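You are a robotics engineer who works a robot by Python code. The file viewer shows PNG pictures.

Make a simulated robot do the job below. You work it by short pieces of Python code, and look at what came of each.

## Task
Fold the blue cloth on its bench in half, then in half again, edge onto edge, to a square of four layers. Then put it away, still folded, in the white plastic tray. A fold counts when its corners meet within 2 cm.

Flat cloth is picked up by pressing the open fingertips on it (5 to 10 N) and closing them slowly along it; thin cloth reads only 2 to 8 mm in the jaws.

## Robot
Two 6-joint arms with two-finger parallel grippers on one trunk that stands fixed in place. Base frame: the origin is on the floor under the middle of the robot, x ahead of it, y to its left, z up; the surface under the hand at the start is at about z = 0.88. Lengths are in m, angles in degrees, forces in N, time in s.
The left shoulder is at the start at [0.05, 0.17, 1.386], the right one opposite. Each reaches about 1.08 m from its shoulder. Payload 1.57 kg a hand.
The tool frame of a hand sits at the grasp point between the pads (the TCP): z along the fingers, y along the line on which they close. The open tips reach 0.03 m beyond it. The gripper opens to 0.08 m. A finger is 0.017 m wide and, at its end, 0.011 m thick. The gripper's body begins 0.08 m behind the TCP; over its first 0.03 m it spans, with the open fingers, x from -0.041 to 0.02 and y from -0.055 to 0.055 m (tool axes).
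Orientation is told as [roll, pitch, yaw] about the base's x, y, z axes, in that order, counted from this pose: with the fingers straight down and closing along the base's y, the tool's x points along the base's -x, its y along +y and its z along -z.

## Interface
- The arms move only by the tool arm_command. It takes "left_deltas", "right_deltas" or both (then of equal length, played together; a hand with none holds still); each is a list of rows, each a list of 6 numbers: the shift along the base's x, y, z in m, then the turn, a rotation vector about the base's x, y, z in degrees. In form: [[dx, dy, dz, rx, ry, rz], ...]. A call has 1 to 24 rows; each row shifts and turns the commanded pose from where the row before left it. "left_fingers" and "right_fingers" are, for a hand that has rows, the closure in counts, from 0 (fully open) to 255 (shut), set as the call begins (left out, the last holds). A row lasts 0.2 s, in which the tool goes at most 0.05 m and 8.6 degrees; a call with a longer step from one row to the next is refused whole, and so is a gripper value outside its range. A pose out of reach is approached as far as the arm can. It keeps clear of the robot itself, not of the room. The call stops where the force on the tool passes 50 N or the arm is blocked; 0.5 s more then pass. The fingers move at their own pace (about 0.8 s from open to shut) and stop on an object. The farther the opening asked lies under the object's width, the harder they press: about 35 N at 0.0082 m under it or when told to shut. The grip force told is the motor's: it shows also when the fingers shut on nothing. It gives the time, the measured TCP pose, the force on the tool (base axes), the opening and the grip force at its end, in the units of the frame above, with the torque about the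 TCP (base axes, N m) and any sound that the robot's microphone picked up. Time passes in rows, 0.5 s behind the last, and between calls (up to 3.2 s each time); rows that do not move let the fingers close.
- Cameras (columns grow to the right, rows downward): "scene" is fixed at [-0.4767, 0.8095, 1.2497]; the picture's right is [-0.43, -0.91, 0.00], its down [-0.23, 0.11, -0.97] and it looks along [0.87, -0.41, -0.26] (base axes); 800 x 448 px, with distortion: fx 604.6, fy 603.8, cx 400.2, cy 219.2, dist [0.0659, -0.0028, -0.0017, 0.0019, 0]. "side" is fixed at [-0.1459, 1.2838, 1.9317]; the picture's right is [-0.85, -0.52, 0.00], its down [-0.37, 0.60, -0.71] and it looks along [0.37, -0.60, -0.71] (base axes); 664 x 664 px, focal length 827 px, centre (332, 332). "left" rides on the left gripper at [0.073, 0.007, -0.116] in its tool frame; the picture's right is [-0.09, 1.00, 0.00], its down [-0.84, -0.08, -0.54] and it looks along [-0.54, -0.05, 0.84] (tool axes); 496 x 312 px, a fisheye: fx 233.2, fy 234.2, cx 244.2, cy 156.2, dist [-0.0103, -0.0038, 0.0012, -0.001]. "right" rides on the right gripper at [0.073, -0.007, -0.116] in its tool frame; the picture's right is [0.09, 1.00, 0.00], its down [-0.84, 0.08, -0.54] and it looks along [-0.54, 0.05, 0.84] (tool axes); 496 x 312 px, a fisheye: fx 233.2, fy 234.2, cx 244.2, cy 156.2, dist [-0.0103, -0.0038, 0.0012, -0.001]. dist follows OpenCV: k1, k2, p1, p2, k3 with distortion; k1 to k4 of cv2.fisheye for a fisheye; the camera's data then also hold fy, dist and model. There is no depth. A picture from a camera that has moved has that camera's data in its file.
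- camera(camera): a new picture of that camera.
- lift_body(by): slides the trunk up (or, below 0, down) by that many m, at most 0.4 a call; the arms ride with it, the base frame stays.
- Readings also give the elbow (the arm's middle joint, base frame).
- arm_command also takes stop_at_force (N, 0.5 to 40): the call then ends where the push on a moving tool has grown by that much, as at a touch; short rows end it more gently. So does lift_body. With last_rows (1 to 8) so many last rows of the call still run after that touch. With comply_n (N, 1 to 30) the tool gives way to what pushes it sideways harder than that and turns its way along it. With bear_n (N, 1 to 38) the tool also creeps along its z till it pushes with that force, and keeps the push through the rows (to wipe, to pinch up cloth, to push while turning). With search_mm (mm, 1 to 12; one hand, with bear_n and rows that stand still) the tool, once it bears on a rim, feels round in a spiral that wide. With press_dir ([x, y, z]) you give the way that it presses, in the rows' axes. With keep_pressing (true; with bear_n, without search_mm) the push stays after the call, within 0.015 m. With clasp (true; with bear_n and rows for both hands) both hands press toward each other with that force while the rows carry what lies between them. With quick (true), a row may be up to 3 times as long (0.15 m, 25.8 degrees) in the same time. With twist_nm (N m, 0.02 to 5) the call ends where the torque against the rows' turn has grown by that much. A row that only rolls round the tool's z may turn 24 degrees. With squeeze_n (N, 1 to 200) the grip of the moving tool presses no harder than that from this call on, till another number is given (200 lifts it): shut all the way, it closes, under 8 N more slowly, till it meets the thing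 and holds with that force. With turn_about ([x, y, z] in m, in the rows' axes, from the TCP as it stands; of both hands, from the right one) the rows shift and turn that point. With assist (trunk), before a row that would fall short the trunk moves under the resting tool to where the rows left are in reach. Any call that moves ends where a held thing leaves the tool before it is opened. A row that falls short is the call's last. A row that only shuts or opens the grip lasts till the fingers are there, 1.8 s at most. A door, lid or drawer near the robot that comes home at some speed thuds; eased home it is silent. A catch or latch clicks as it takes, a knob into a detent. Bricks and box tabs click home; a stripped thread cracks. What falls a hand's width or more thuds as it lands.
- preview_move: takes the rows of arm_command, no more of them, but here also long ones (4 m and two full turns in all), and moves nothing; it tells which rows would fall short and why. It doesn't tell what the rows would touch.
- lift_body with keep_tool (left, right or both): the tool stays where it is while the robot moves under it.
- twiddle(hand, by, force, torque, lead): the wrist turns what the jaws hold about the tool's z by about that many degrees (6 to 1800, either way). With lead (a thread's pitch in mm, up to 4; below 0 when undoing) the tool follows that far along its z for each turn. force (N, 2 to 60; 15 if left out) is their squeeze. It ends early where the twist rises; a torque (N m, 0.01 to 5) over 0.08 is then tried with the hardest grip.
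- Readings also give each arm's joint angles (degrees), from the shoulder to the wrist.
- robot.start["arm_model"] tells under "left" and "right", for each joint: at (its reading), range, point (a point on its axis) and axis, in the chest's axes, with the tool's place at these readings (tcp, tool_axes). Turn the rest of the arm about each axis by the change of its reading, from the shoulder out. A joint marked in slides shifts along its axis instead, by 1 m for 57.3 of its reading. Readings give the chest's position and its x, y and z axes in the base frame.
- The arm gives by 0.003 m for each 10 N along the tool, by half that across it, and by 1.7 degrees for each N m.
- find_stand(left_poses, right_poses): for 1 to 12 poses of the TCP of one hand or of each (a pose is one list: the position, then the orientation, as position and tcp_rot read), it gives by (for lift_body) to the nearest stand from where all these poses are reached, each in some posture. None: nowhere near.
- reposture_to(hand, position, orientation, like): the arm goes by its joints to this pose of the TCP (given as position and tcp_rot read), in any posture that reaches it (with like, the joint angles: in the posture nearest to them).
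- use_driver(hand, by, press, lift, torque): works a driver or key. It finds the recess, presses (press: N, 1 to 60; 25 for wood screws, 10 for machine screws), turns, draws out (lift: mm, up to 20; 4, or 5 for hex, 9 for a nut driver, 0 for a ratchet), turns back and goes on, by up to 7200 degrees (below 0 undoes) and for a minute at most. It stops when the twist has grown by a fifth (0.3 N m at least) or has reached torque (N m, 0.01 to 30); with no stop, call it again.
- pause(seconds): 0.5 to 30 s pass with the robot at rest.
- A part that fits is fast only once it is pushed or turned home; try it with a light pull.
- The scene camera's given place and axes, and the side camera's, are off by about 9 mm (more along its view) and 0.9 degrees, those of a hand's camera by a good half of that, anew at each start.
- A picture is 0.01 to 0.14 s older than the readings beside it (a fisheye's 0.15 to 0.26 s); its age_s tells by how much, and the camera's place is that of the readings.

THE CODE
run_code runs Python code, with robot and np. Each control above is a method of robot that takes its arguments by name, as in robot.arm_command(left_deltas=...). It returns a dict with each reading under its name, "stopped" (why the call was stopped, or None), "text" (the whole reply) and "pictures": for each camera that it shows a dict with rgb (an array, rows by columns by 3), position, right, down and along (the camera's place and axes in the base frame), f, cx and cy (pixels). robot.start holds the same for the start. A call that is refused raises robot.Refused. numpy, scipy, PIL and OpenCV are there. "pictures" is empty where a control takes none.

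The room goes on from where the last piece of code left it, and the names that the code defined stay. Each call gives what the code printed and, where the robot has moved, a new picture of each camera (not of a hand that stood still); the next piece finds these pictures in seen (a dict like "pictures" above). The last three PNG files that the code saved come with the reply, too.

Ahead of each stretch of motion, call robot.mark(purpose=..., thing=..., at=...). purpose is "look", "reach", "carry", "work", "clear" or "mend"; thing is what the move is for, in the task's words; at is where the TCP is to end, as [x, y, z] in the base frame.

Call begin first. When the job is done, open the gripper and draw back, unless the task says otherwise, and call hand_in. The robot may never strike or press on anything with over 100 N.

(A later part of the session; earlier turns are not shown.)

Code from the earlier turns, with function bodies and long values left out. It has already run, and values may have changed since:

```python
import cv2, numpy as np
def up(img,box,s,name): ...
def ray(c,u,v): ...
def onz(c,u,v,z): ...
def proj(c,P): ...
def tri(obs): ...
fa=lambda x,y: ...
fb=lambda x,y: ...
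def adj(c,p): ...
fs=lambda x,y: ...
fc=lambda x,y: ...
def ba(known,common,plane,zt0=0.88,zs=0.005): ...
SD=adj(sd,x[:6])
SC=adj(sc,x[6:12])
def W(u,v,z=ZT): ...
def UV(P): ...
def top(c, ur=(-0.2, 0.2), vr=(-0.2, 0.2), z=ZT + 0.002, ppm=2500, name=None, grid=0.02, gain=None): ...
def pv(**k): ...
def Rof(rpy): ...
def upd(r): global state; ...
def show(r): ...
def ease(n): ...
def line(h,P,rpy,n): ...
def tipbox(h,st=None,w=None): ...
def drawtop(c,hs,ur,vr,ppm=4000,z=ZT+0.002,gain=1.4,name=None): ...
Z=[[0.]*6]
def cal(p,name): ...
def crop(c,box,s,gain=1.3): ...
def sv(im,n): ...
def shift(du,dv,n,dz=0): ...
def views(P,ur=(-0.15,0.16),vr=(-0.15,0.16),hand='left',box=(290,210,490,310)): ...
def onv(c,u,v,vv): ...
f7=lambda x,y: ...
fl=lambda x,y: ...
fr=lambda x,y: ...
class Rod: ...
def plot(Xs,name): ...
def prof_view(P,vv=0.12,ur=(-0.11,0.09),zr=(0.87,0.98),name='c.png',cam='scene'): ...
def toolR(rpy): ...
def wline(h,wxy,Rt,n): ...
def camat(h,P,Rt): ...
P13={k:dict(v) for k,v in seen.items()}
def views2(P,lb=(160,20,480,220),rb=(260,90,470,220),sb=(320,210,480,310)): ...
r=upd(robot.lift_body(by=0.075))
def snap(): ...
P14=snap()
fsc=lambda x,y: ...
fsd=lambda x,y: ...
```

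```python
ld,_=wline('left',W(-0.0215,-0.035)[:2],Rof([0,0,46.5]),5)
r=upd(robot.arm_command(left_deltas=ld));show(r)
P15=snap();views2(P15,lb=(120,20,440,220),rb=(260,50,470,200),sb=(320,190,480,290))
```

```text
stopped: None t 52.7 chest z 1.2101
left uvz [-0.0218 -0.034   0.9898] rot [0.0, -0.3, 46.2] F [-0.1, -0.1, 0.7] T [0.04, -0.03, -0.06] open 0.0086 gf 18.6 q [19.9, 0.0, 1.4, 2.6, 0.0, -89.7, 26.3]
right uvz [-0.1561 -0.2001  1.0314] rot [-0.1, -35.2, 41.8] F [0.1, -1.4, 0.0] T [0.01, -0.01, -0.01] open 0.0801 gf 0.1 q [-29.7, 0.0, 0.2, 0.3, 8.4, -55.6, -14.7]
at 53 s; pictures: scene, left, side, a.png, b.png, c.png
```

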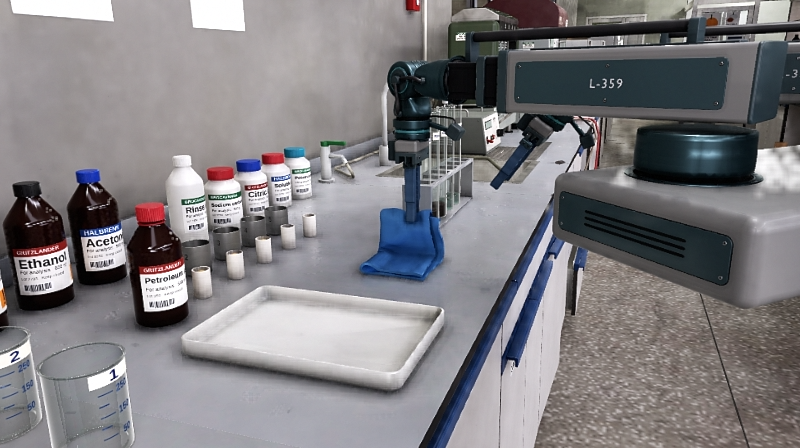

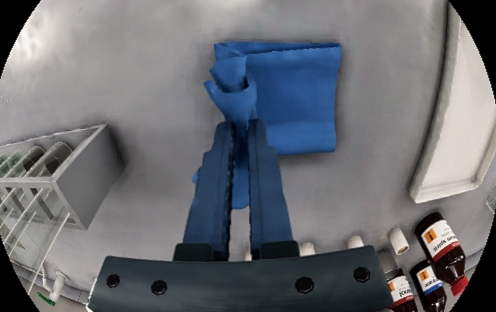

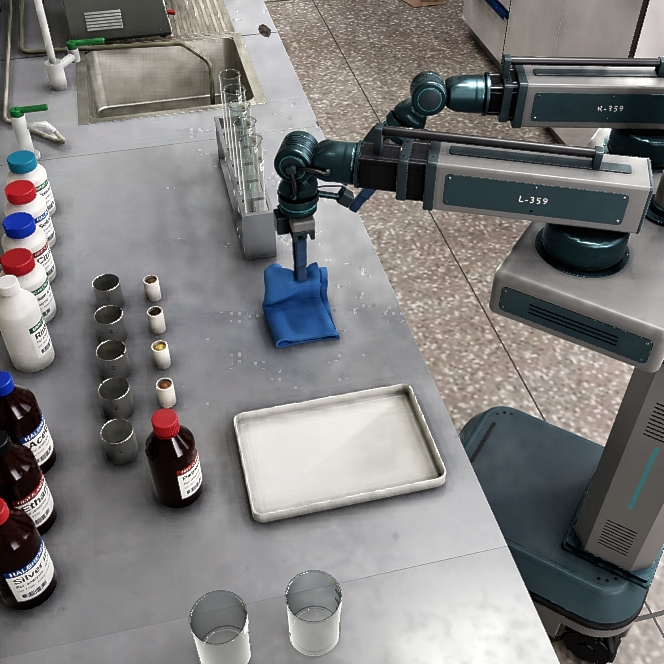

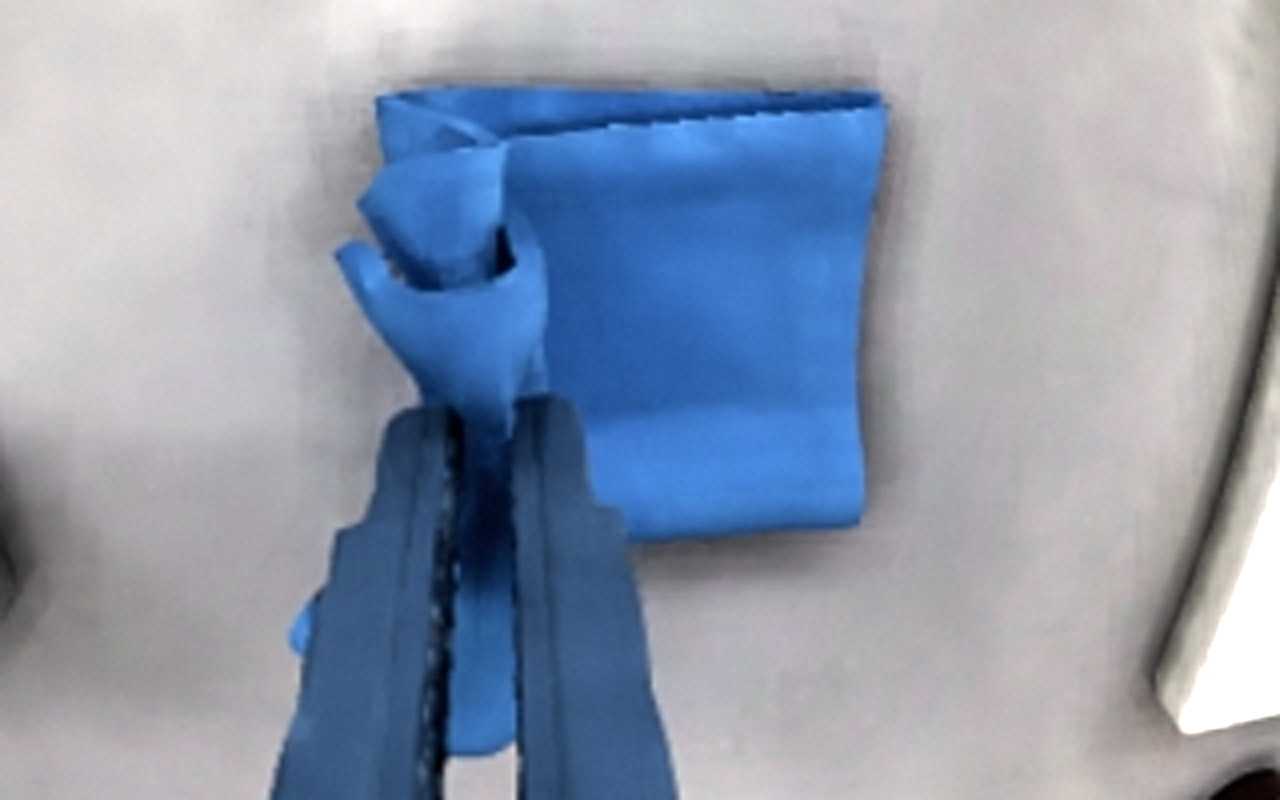

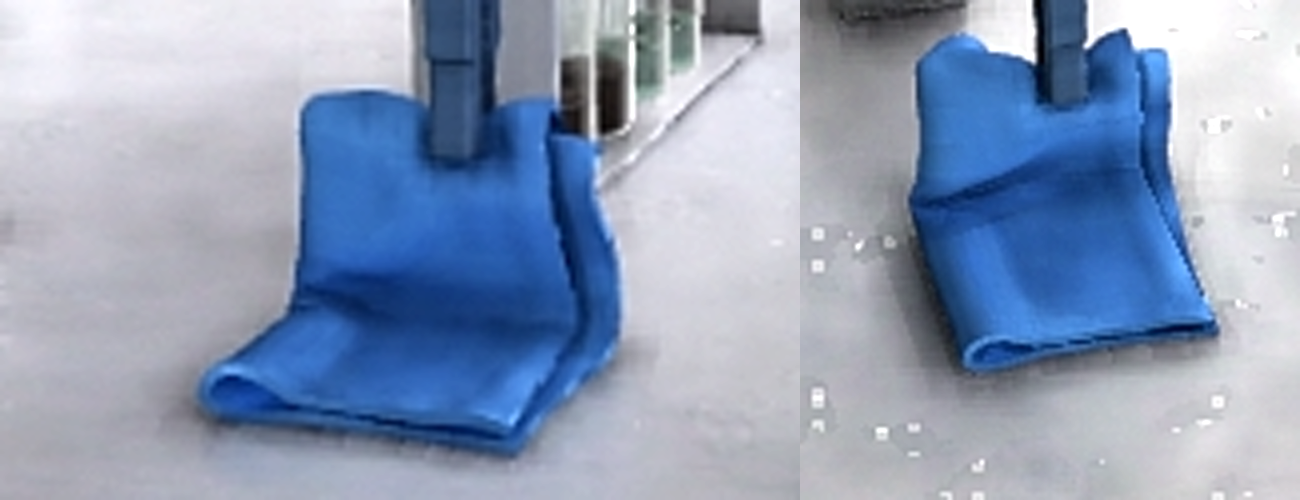

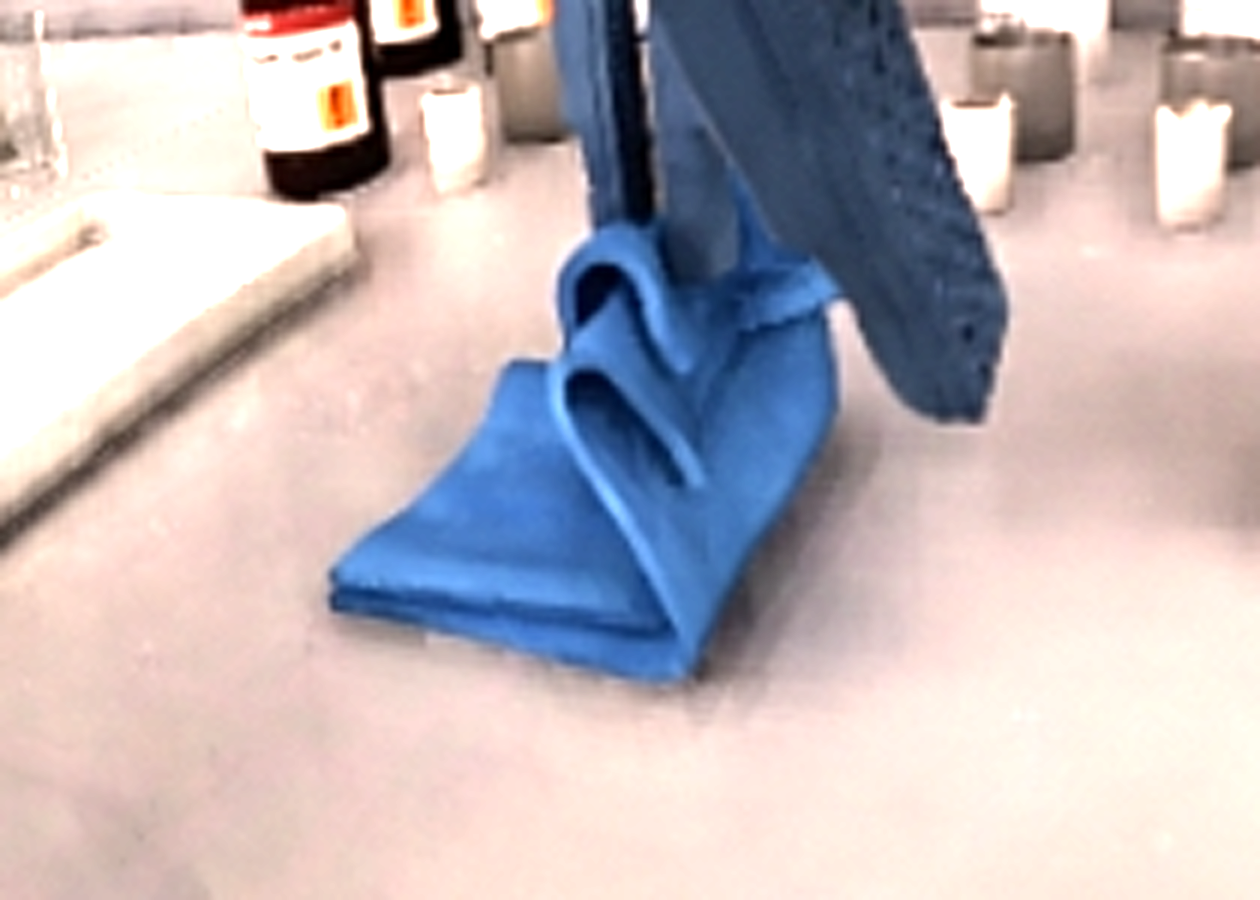

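```python
r=upd(robot.lift_body(by=-0.035));show(r)
P16=snap();views2(P16,lb=(120,20,440,220),rb=(260,70,470,220),sb=(320,200,480,300))
```

```text
stopped: None t 53.6 chest z 1.1764
left uvz [-0.0217 -0.0349  0.9549] rot [0.1, -0.2, 46.2] F [0.1, -0.4, -0.7] T [0.04, 0.01, -0.01] open 0.0086 gf 18.3 q [19.8, 0.0, 1.4, 2.6, -0.1, -89.7, 26.3]
right uvz [-0.1572 -0.201   0.9946] rot [-0.1, -35.2, 41.7] F [0.0, 0.0, -0.4] T [0.05, -0.03, -0.02] open 0.0801 gf 0.2 q [-29.6, 0.0, 0.2, 0.3, 8.4, -55.6, -14.7]
at 54 s; pictures: scene, right, left, side, a.png, b.png, c.png
```

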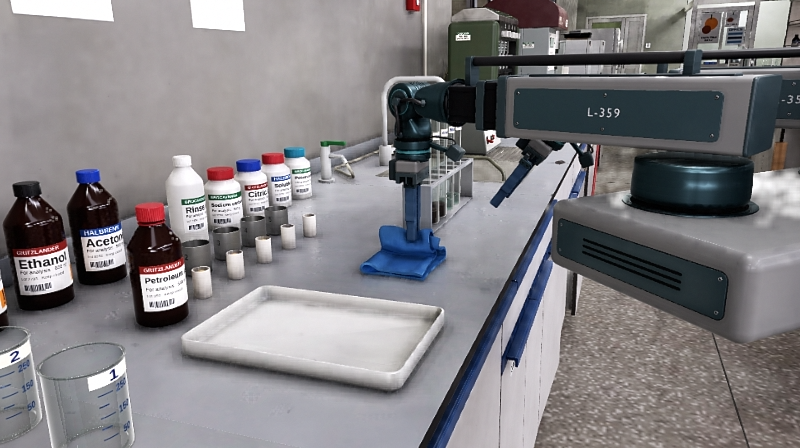

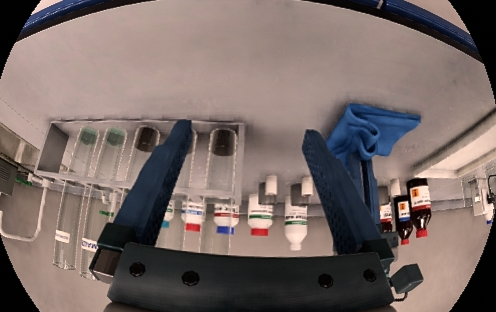

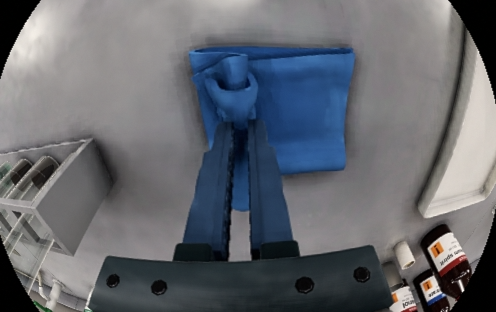

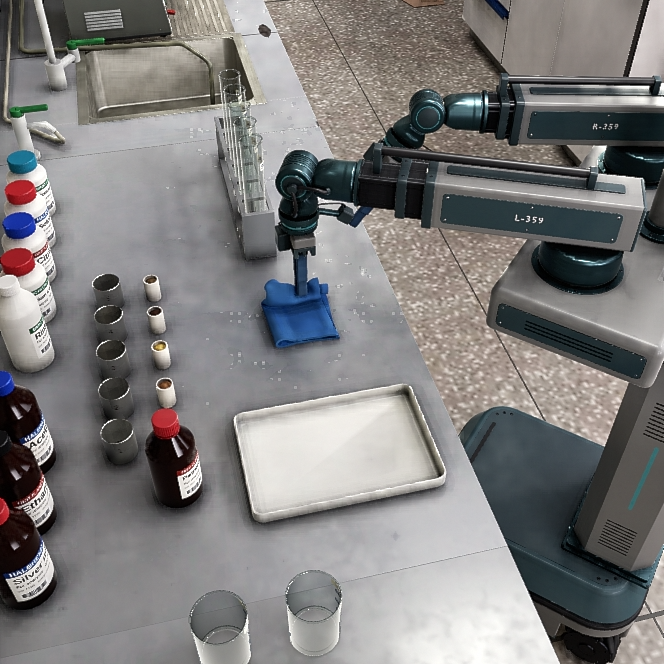

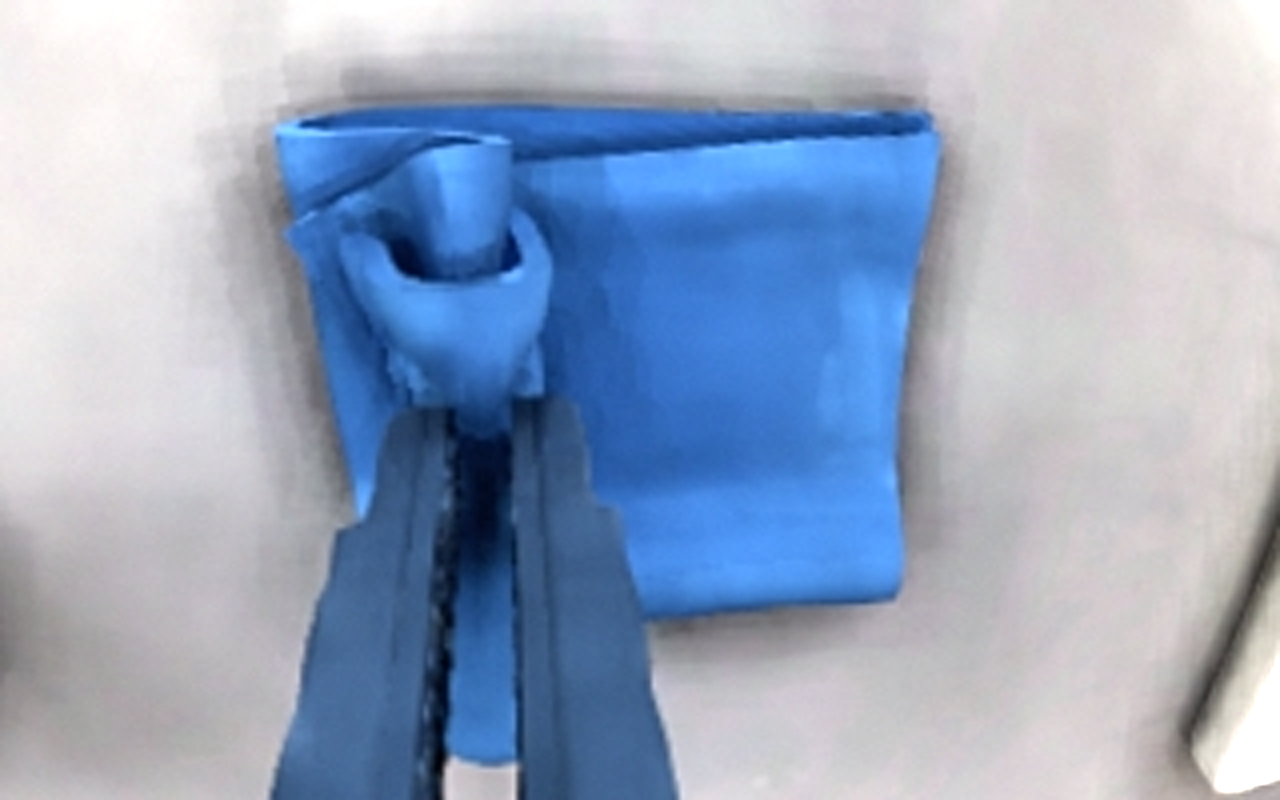

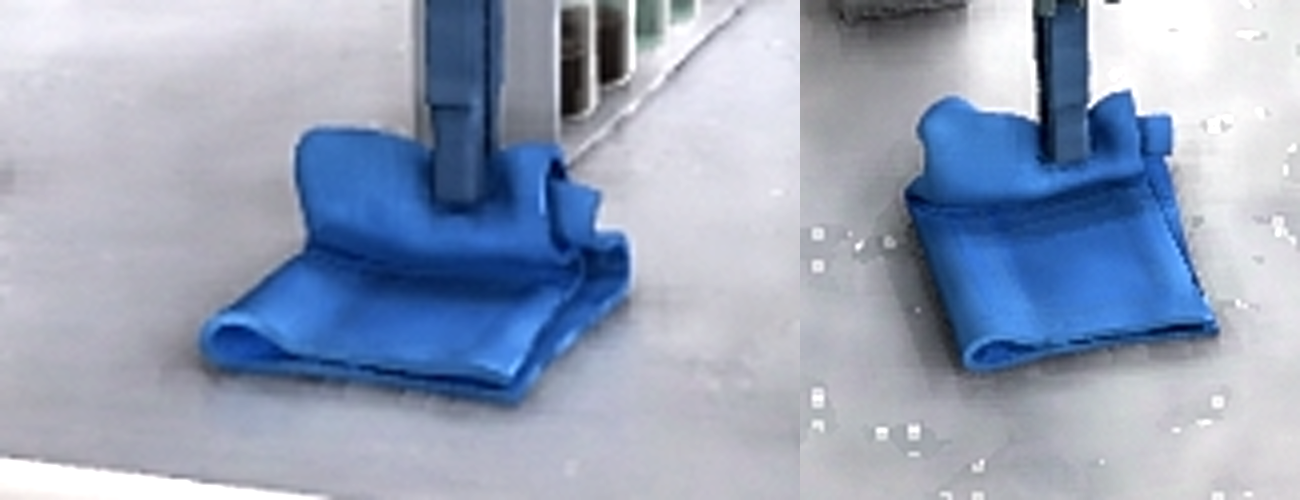

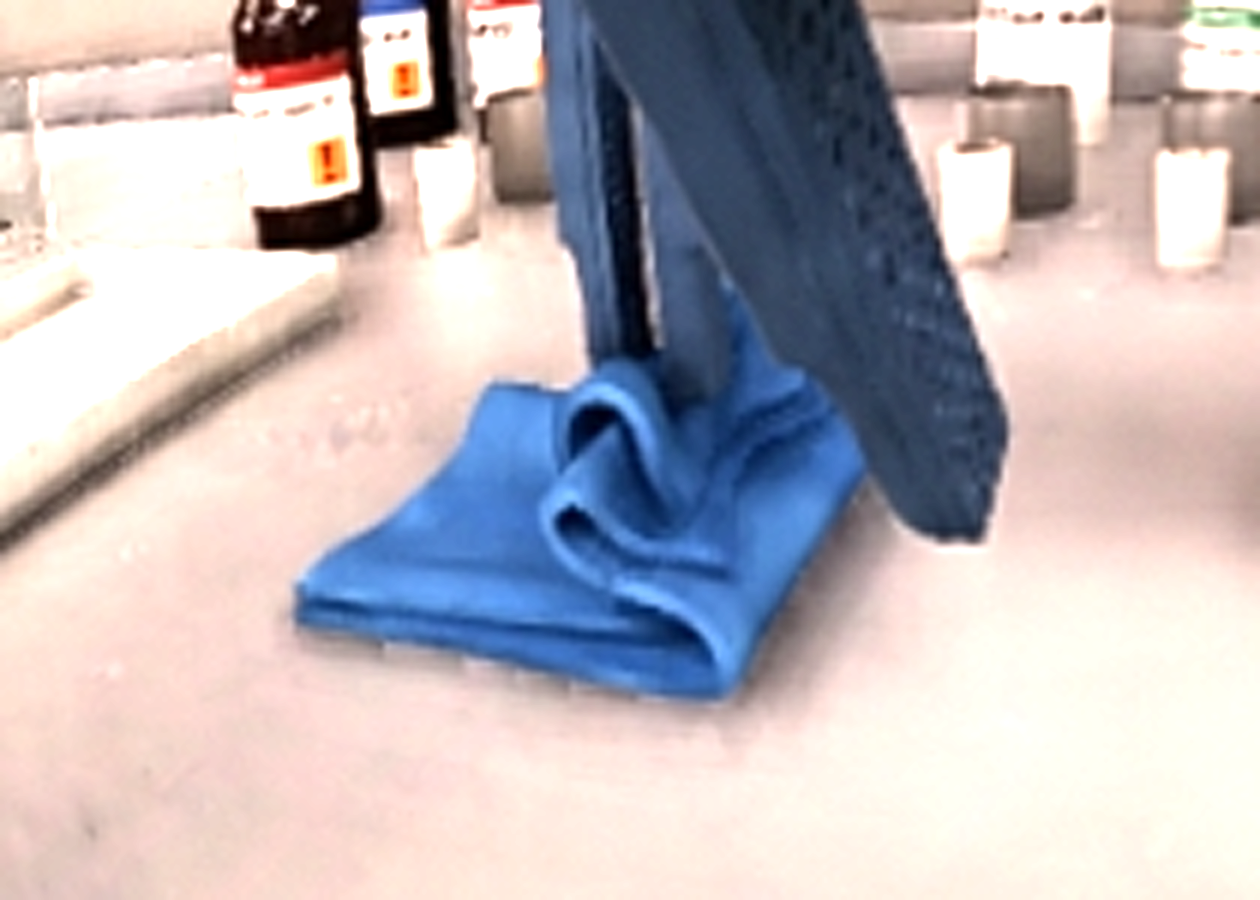

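```python
r=upd(robot.arm_command(left_deltas=shift(-0.002,0.022,4)));show(r)
P17=snap();views2(P17,lb=(120,20,440,220),rb=(260,70,470,220),sb=(320,200,480,300))
```

```text
stopped: None t 54.9 chest z 1.1754
left uvz [-0.0235 -0.0122  0.9548] rot [0.0, -0.2, 46.2] F [0.9, -0.6, -0.5] T [-0.02, -0.04, -0.03] open 0.0086 gf 18.3 q [22.3, 0.0, 1.1, 2.3, -0.1, -89.7, 23.9]
right uvz [-0.1575 -0.1999  0.9959] rot [-0.1, -35.1, 41.8] F [-0.9, 0.0, -0.2] T [-0.01, 0.0, -0.02] open 0.0801 gf 0.1 q [-29.6, 0.0, 0.2, 0.3, 8.4, -55.6, -14.7]
at 55 s; pictures: scene, left, side, a.png, b.png, c.png
```

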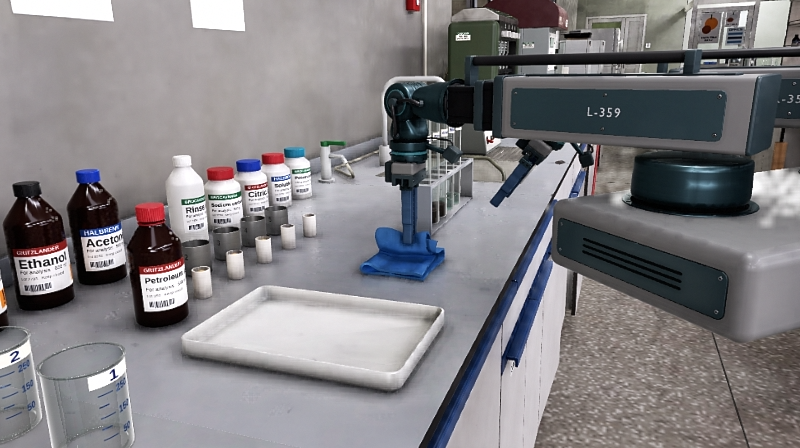

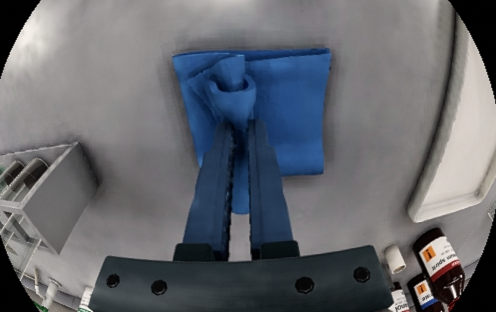

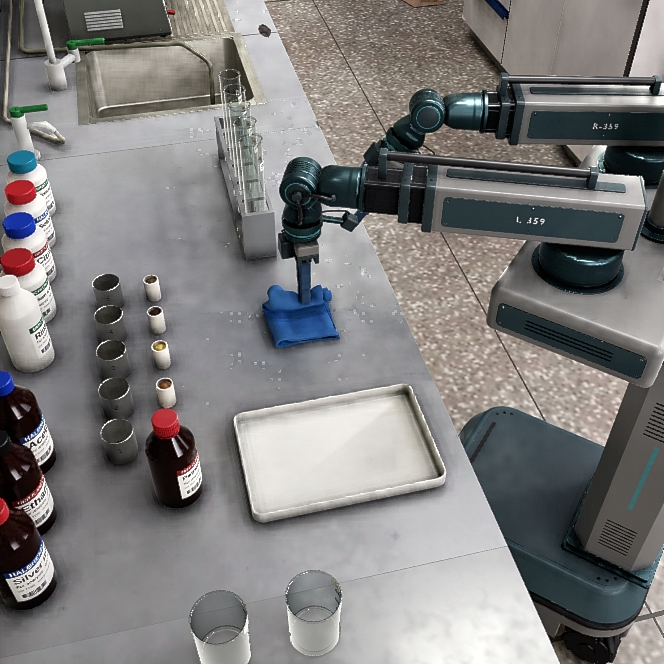

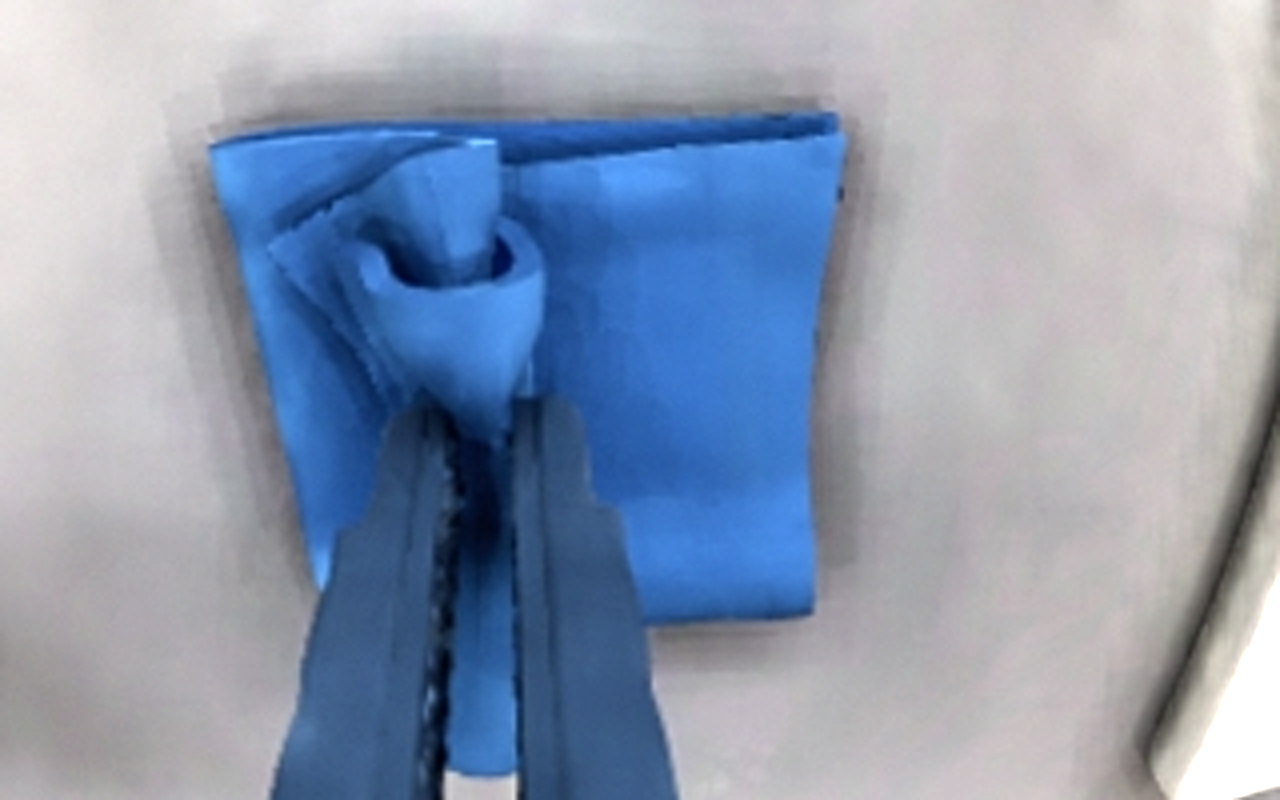

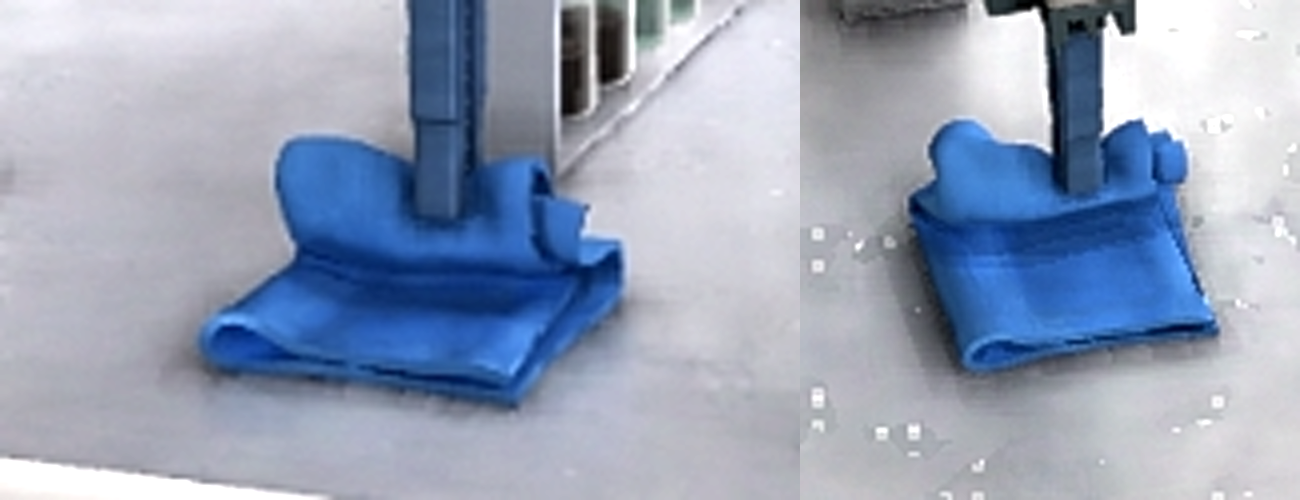

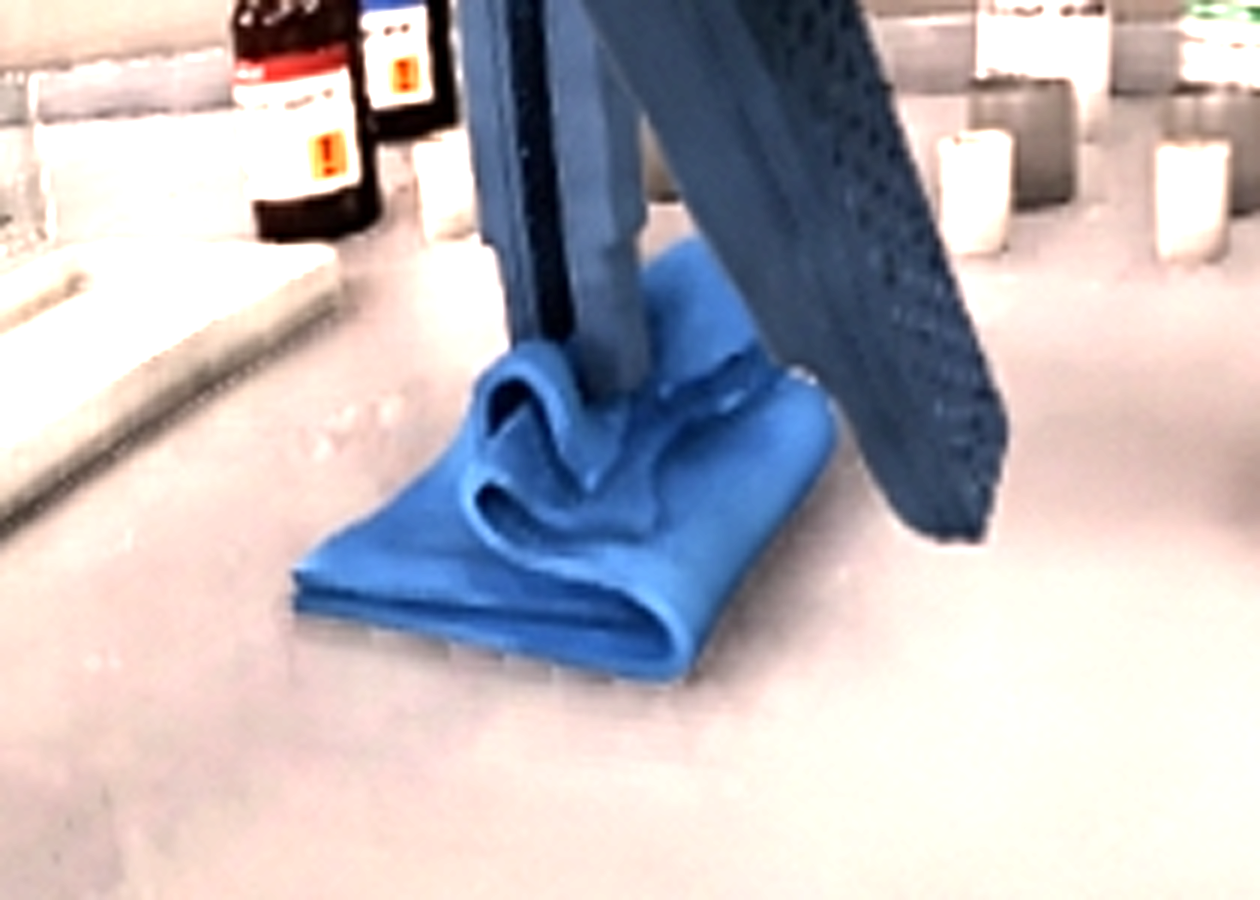

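```python
fL=lambda x,y,b=(120,20):(b[0]+x/4-0.5,b[1]+y/4-0.5)
fR=lambda x,y,b=(260,70,470,220):(b[2]-x/6-0.5,b[3]-y/6-0.5)
fsc=lambda x,y:(320+x/5-0.5,200+y/5-0.5)
P=P17
for nm,a,b in[('apex outer',(213,150),(686,645)),('bottom corner',(836,116),(296,607)),('2nd corner',(845,135),(294,573)),('ridge bend',(495,143),(468,500)),('outer flap corner',(270,247),(655,530)),('inner flap corner',(352,245),(590,485))]:
    X,e=tri([(P['left'],*fL(*a)),(P['right'],*fR(*b))]);print(nm,UV(X),e)
for nm,a,b in[('apex outer',(213,150),(622,262)),('bottom corner',(836,116),(517,402)),('loop end',(812,612),(200,340))]:
    X,e=tri([(P['left'],*fL(*a)),(SC,*fsc(*b))]);print(nm,UV(X),e)
sv(top(P['left'],(-0.11,0.1),(-0.1,0.1),z=0.897,ppm=4500,gain=1.4),'a.png')
sv(np.hstack([crop(P['side'],(250,270,350,360),8,1.4),crop(P['scene'],(350,210,460,300),8,1.4)]),'b.png')
```

```text
apex outer [-0.0757 -0.0641  0.8972] [0.0029, 0.0029]
bottom corner [-0.0799  0.0563  0.8857] [0.001, 0.001]
2nd corner [-0.0773  0.0558  0.8938] [0.0013, 0.0013]
ridge bend [-0.0767 -0.0119  0.9225] [0.0014, 0.0014]
outer flap corner [-0.0596 -0.0505  0.9133] [0.0029, 0.0029]
inner flap corner [-0.0607 -0.035   0.9218] [0.002, 0.002]
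apex outer [-0.0726 -0.0679  0.8919] [0.0003, 0.0003]
bottom corner [-0.0787  0.0575  0.8805] [0.0001, 0.0001]
loop end [0.0392 0.0654 0.8905] [0.0009, 0.0009]
at 55 s; pictures: a.png, b.png
```

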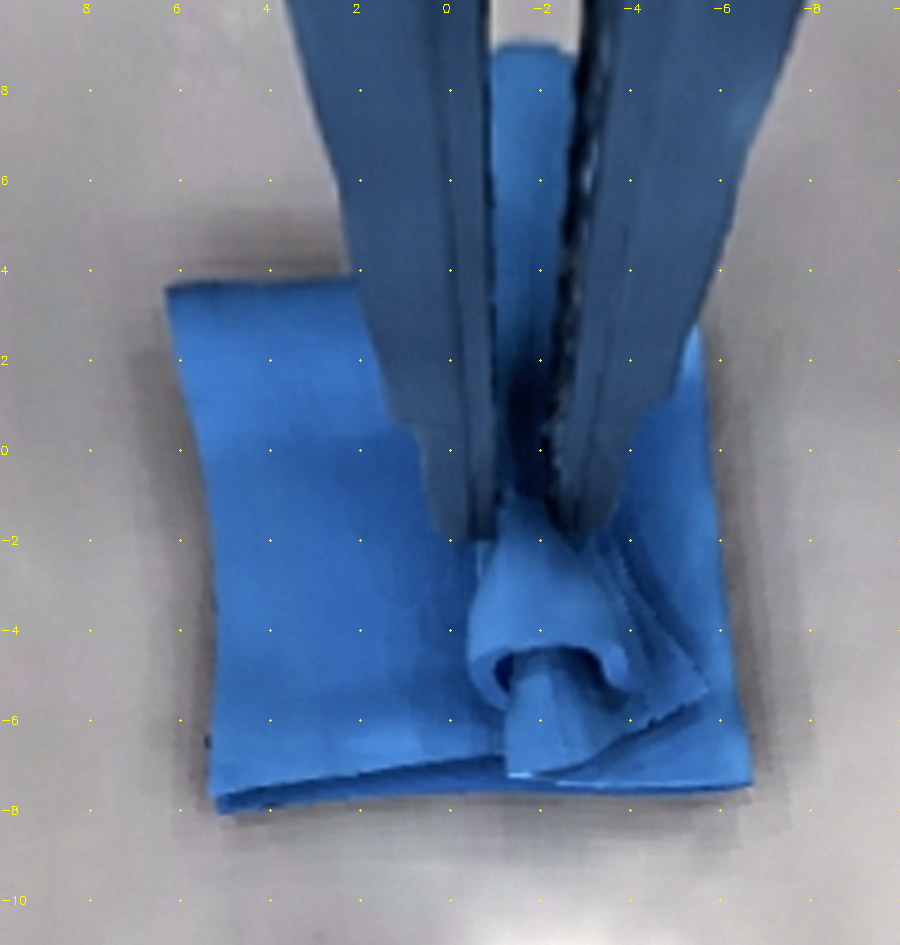

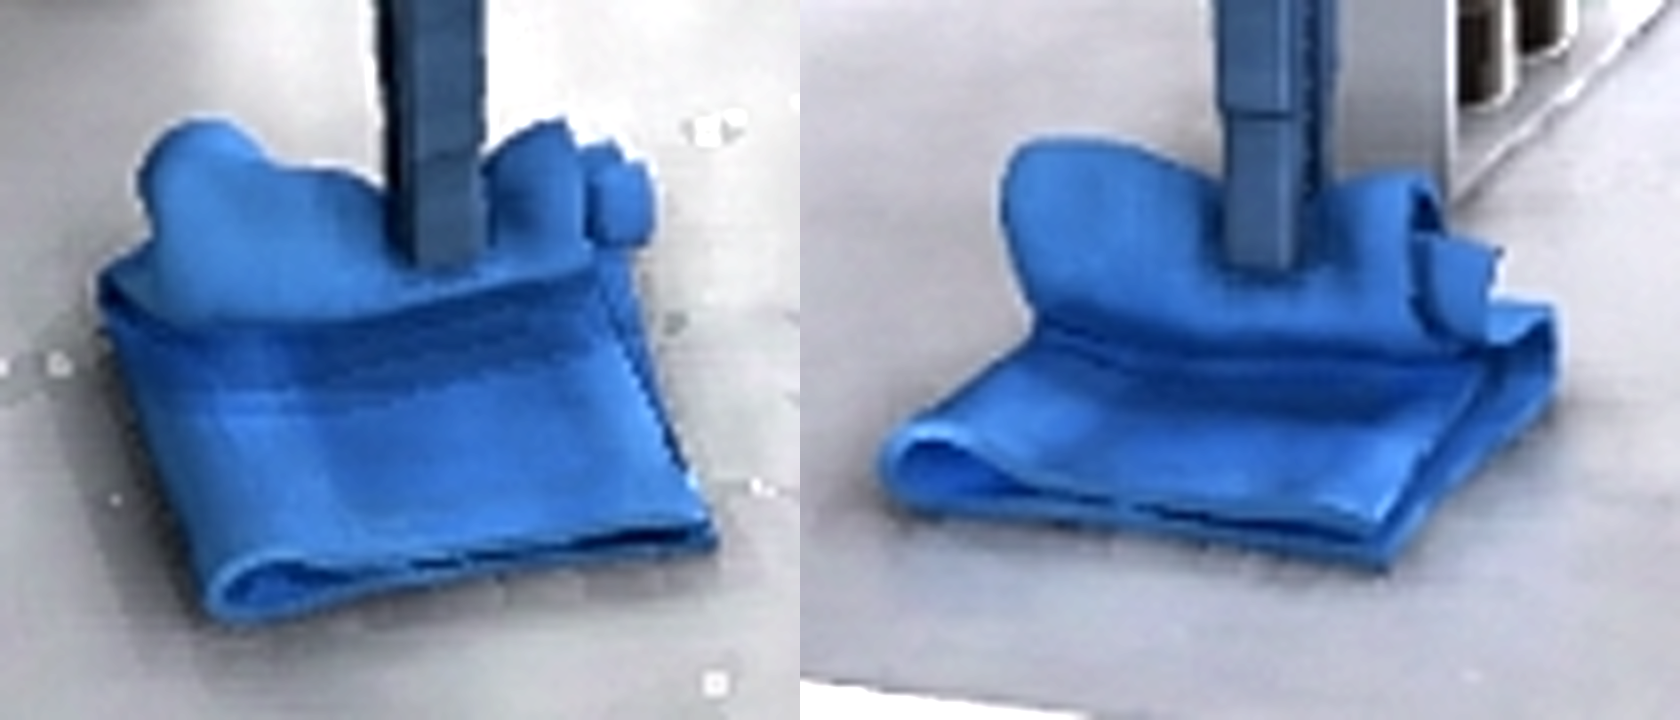

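```python
r=upd(robot.arm_command(left_deltas=shift(-0.0015,0.0125,3)));show(r)
P18=snap();views2(P18,lb=(120,20,440,220),rb=(260,70,470,220),sb=(320,200,480,300))
P=P18
sv(top(P['left'],(-0.11,0.1),(-0.1,0.1),z=0.897,ppm=4500,gain=1.4),'a.png')
```

```text
stopped: None t 56.4 chest z 1.1754
left uvz [-0.0239  0.0008  0.9548] rot [0.1, -0.2, 46.2] F [0.5, 0.0, 0.4] T [0.0, 0.05, -0.04] open 0.0086 gf 18.5 q [23.9, 0.0, 1.0, 2.2, -0.1, -89.7, 22.3]
right uvz [-0.1575 -0.1999  0.9959] rot [-0.1, -35.1, 41.8] F [0.1, 0.7, 0.1] T [0.01, 0.0, -0.01] open 0.0801 gf 0.0 q [-29.6, 0.0, 0.2, 0.3, 8.4, -55.6, -14.7]
at 56 s; pictures: scene, left, side, b.png, c.png, a.png
```

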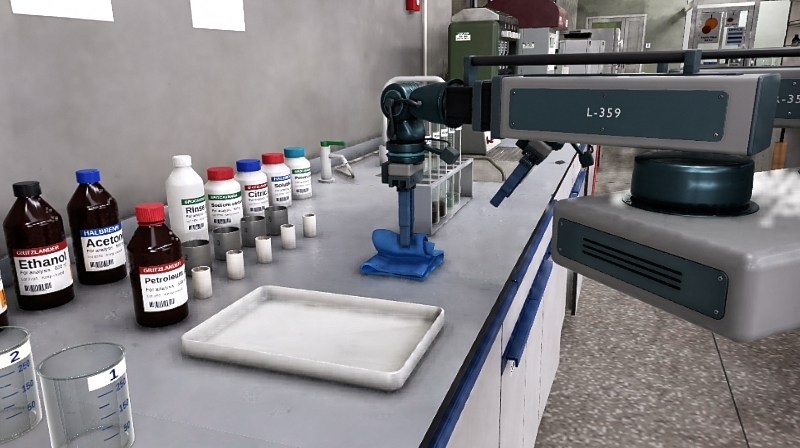

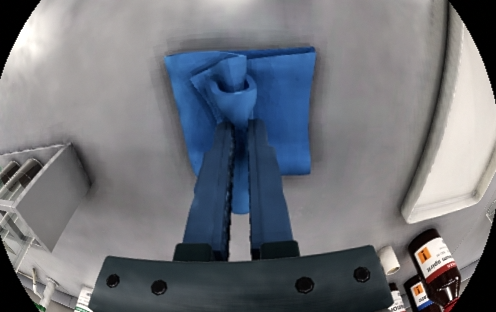

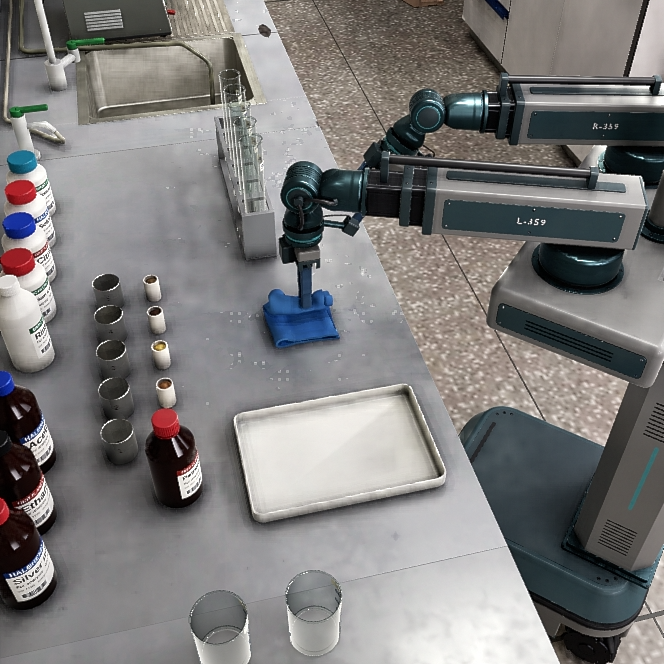

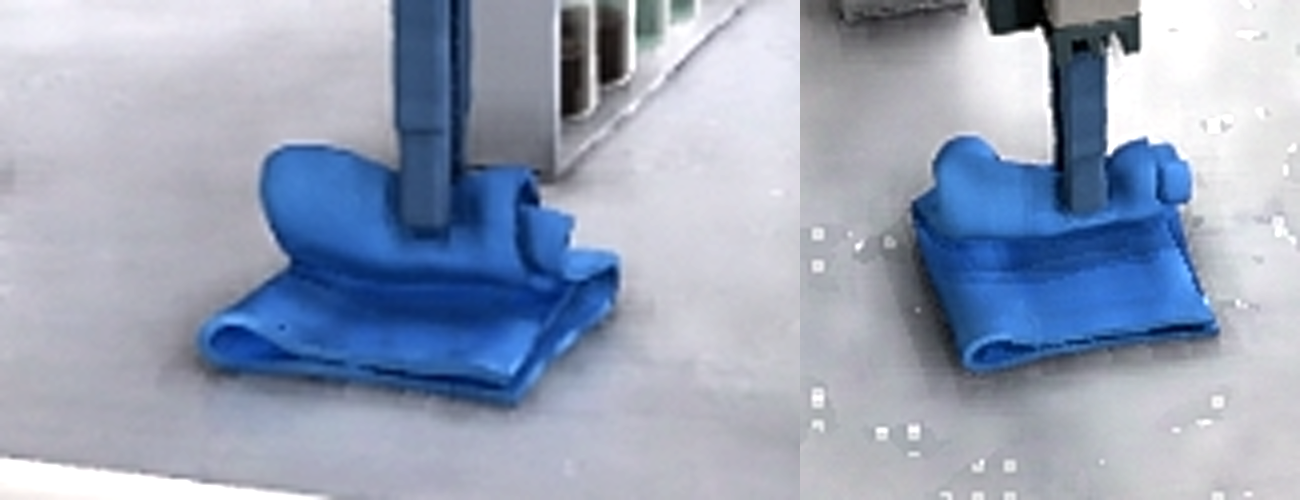

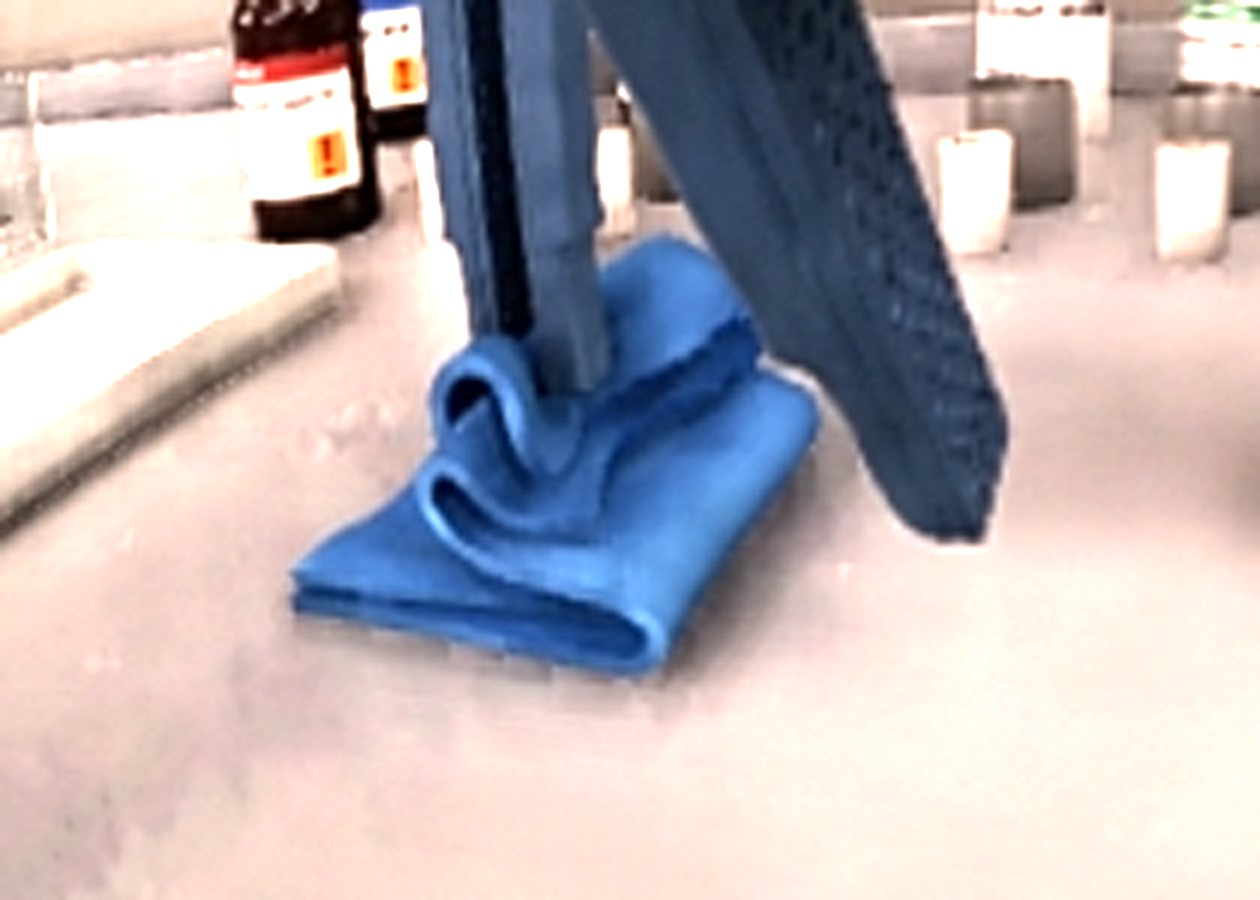

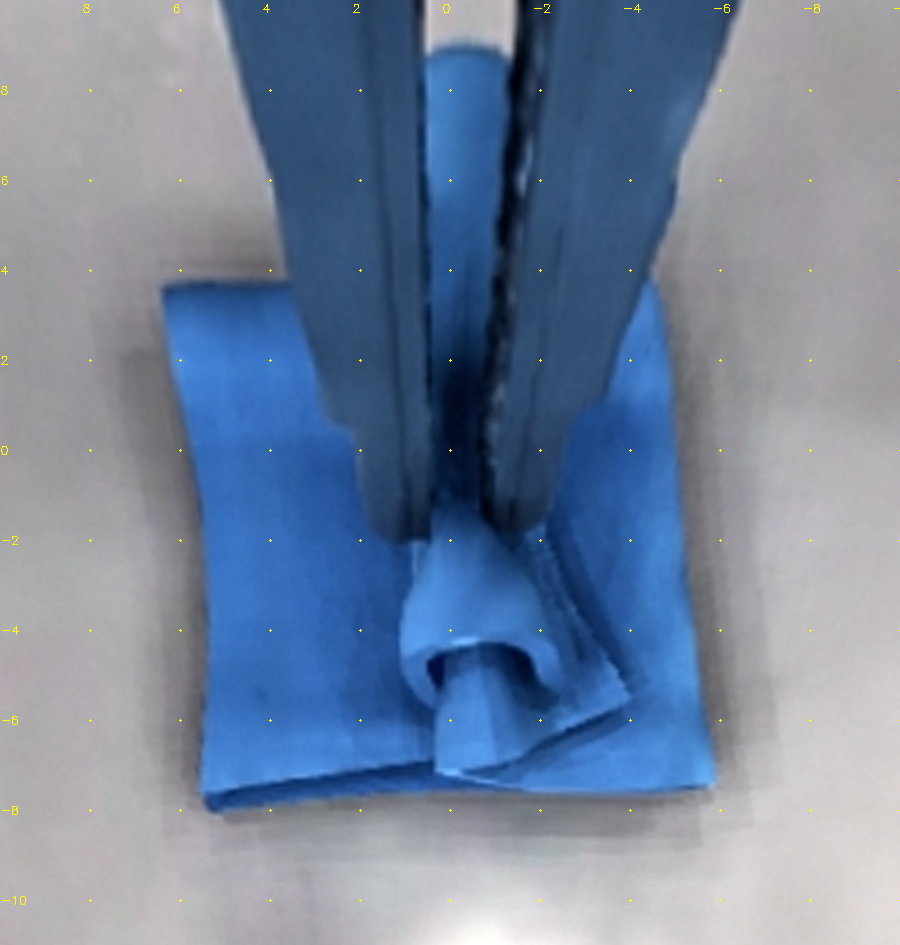

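```python
robot.mark(purpose='clear',thing='blue cloth, let go of the second fold',at=list(map(float,W(-0.024,0.001,0.955))))
r=upd(robot.arm_command(left_deltas=Z*3,left_fingers=0));show(r)
P19=snap();views2(P19,lb=(120,20,440,220),rb=(260,70,470,220),sb=(320,200,480,300))
```

```text
stopped: None t 58.2 chest z 1.1754
left uvz [-0.0233  0.0007  0.9548] rot [0.0, -0.1, 46.1] F [-0.3, 0.2, -0.3] T [0.01, 0.03, -0.02] open 0.0798 gf 0.0 q [23.9, 0.0, 1.0, 2.3, 0.0, -89.9, 22.2]
right uvz [-0.1575 -0.1999  0.9959] rot [-0.1, -35.1, 41.8] F [0.1, -0.2, 0.6] T [-0.01, 0.01, 0.0] open 0.0801 gf 0.0 q [-29.6, 0.0, 0.2, 0.3, 8.4, -55.6, -14.7]
at 58 s; pictures: scene, left, side, a.png, b.png, c.png
```

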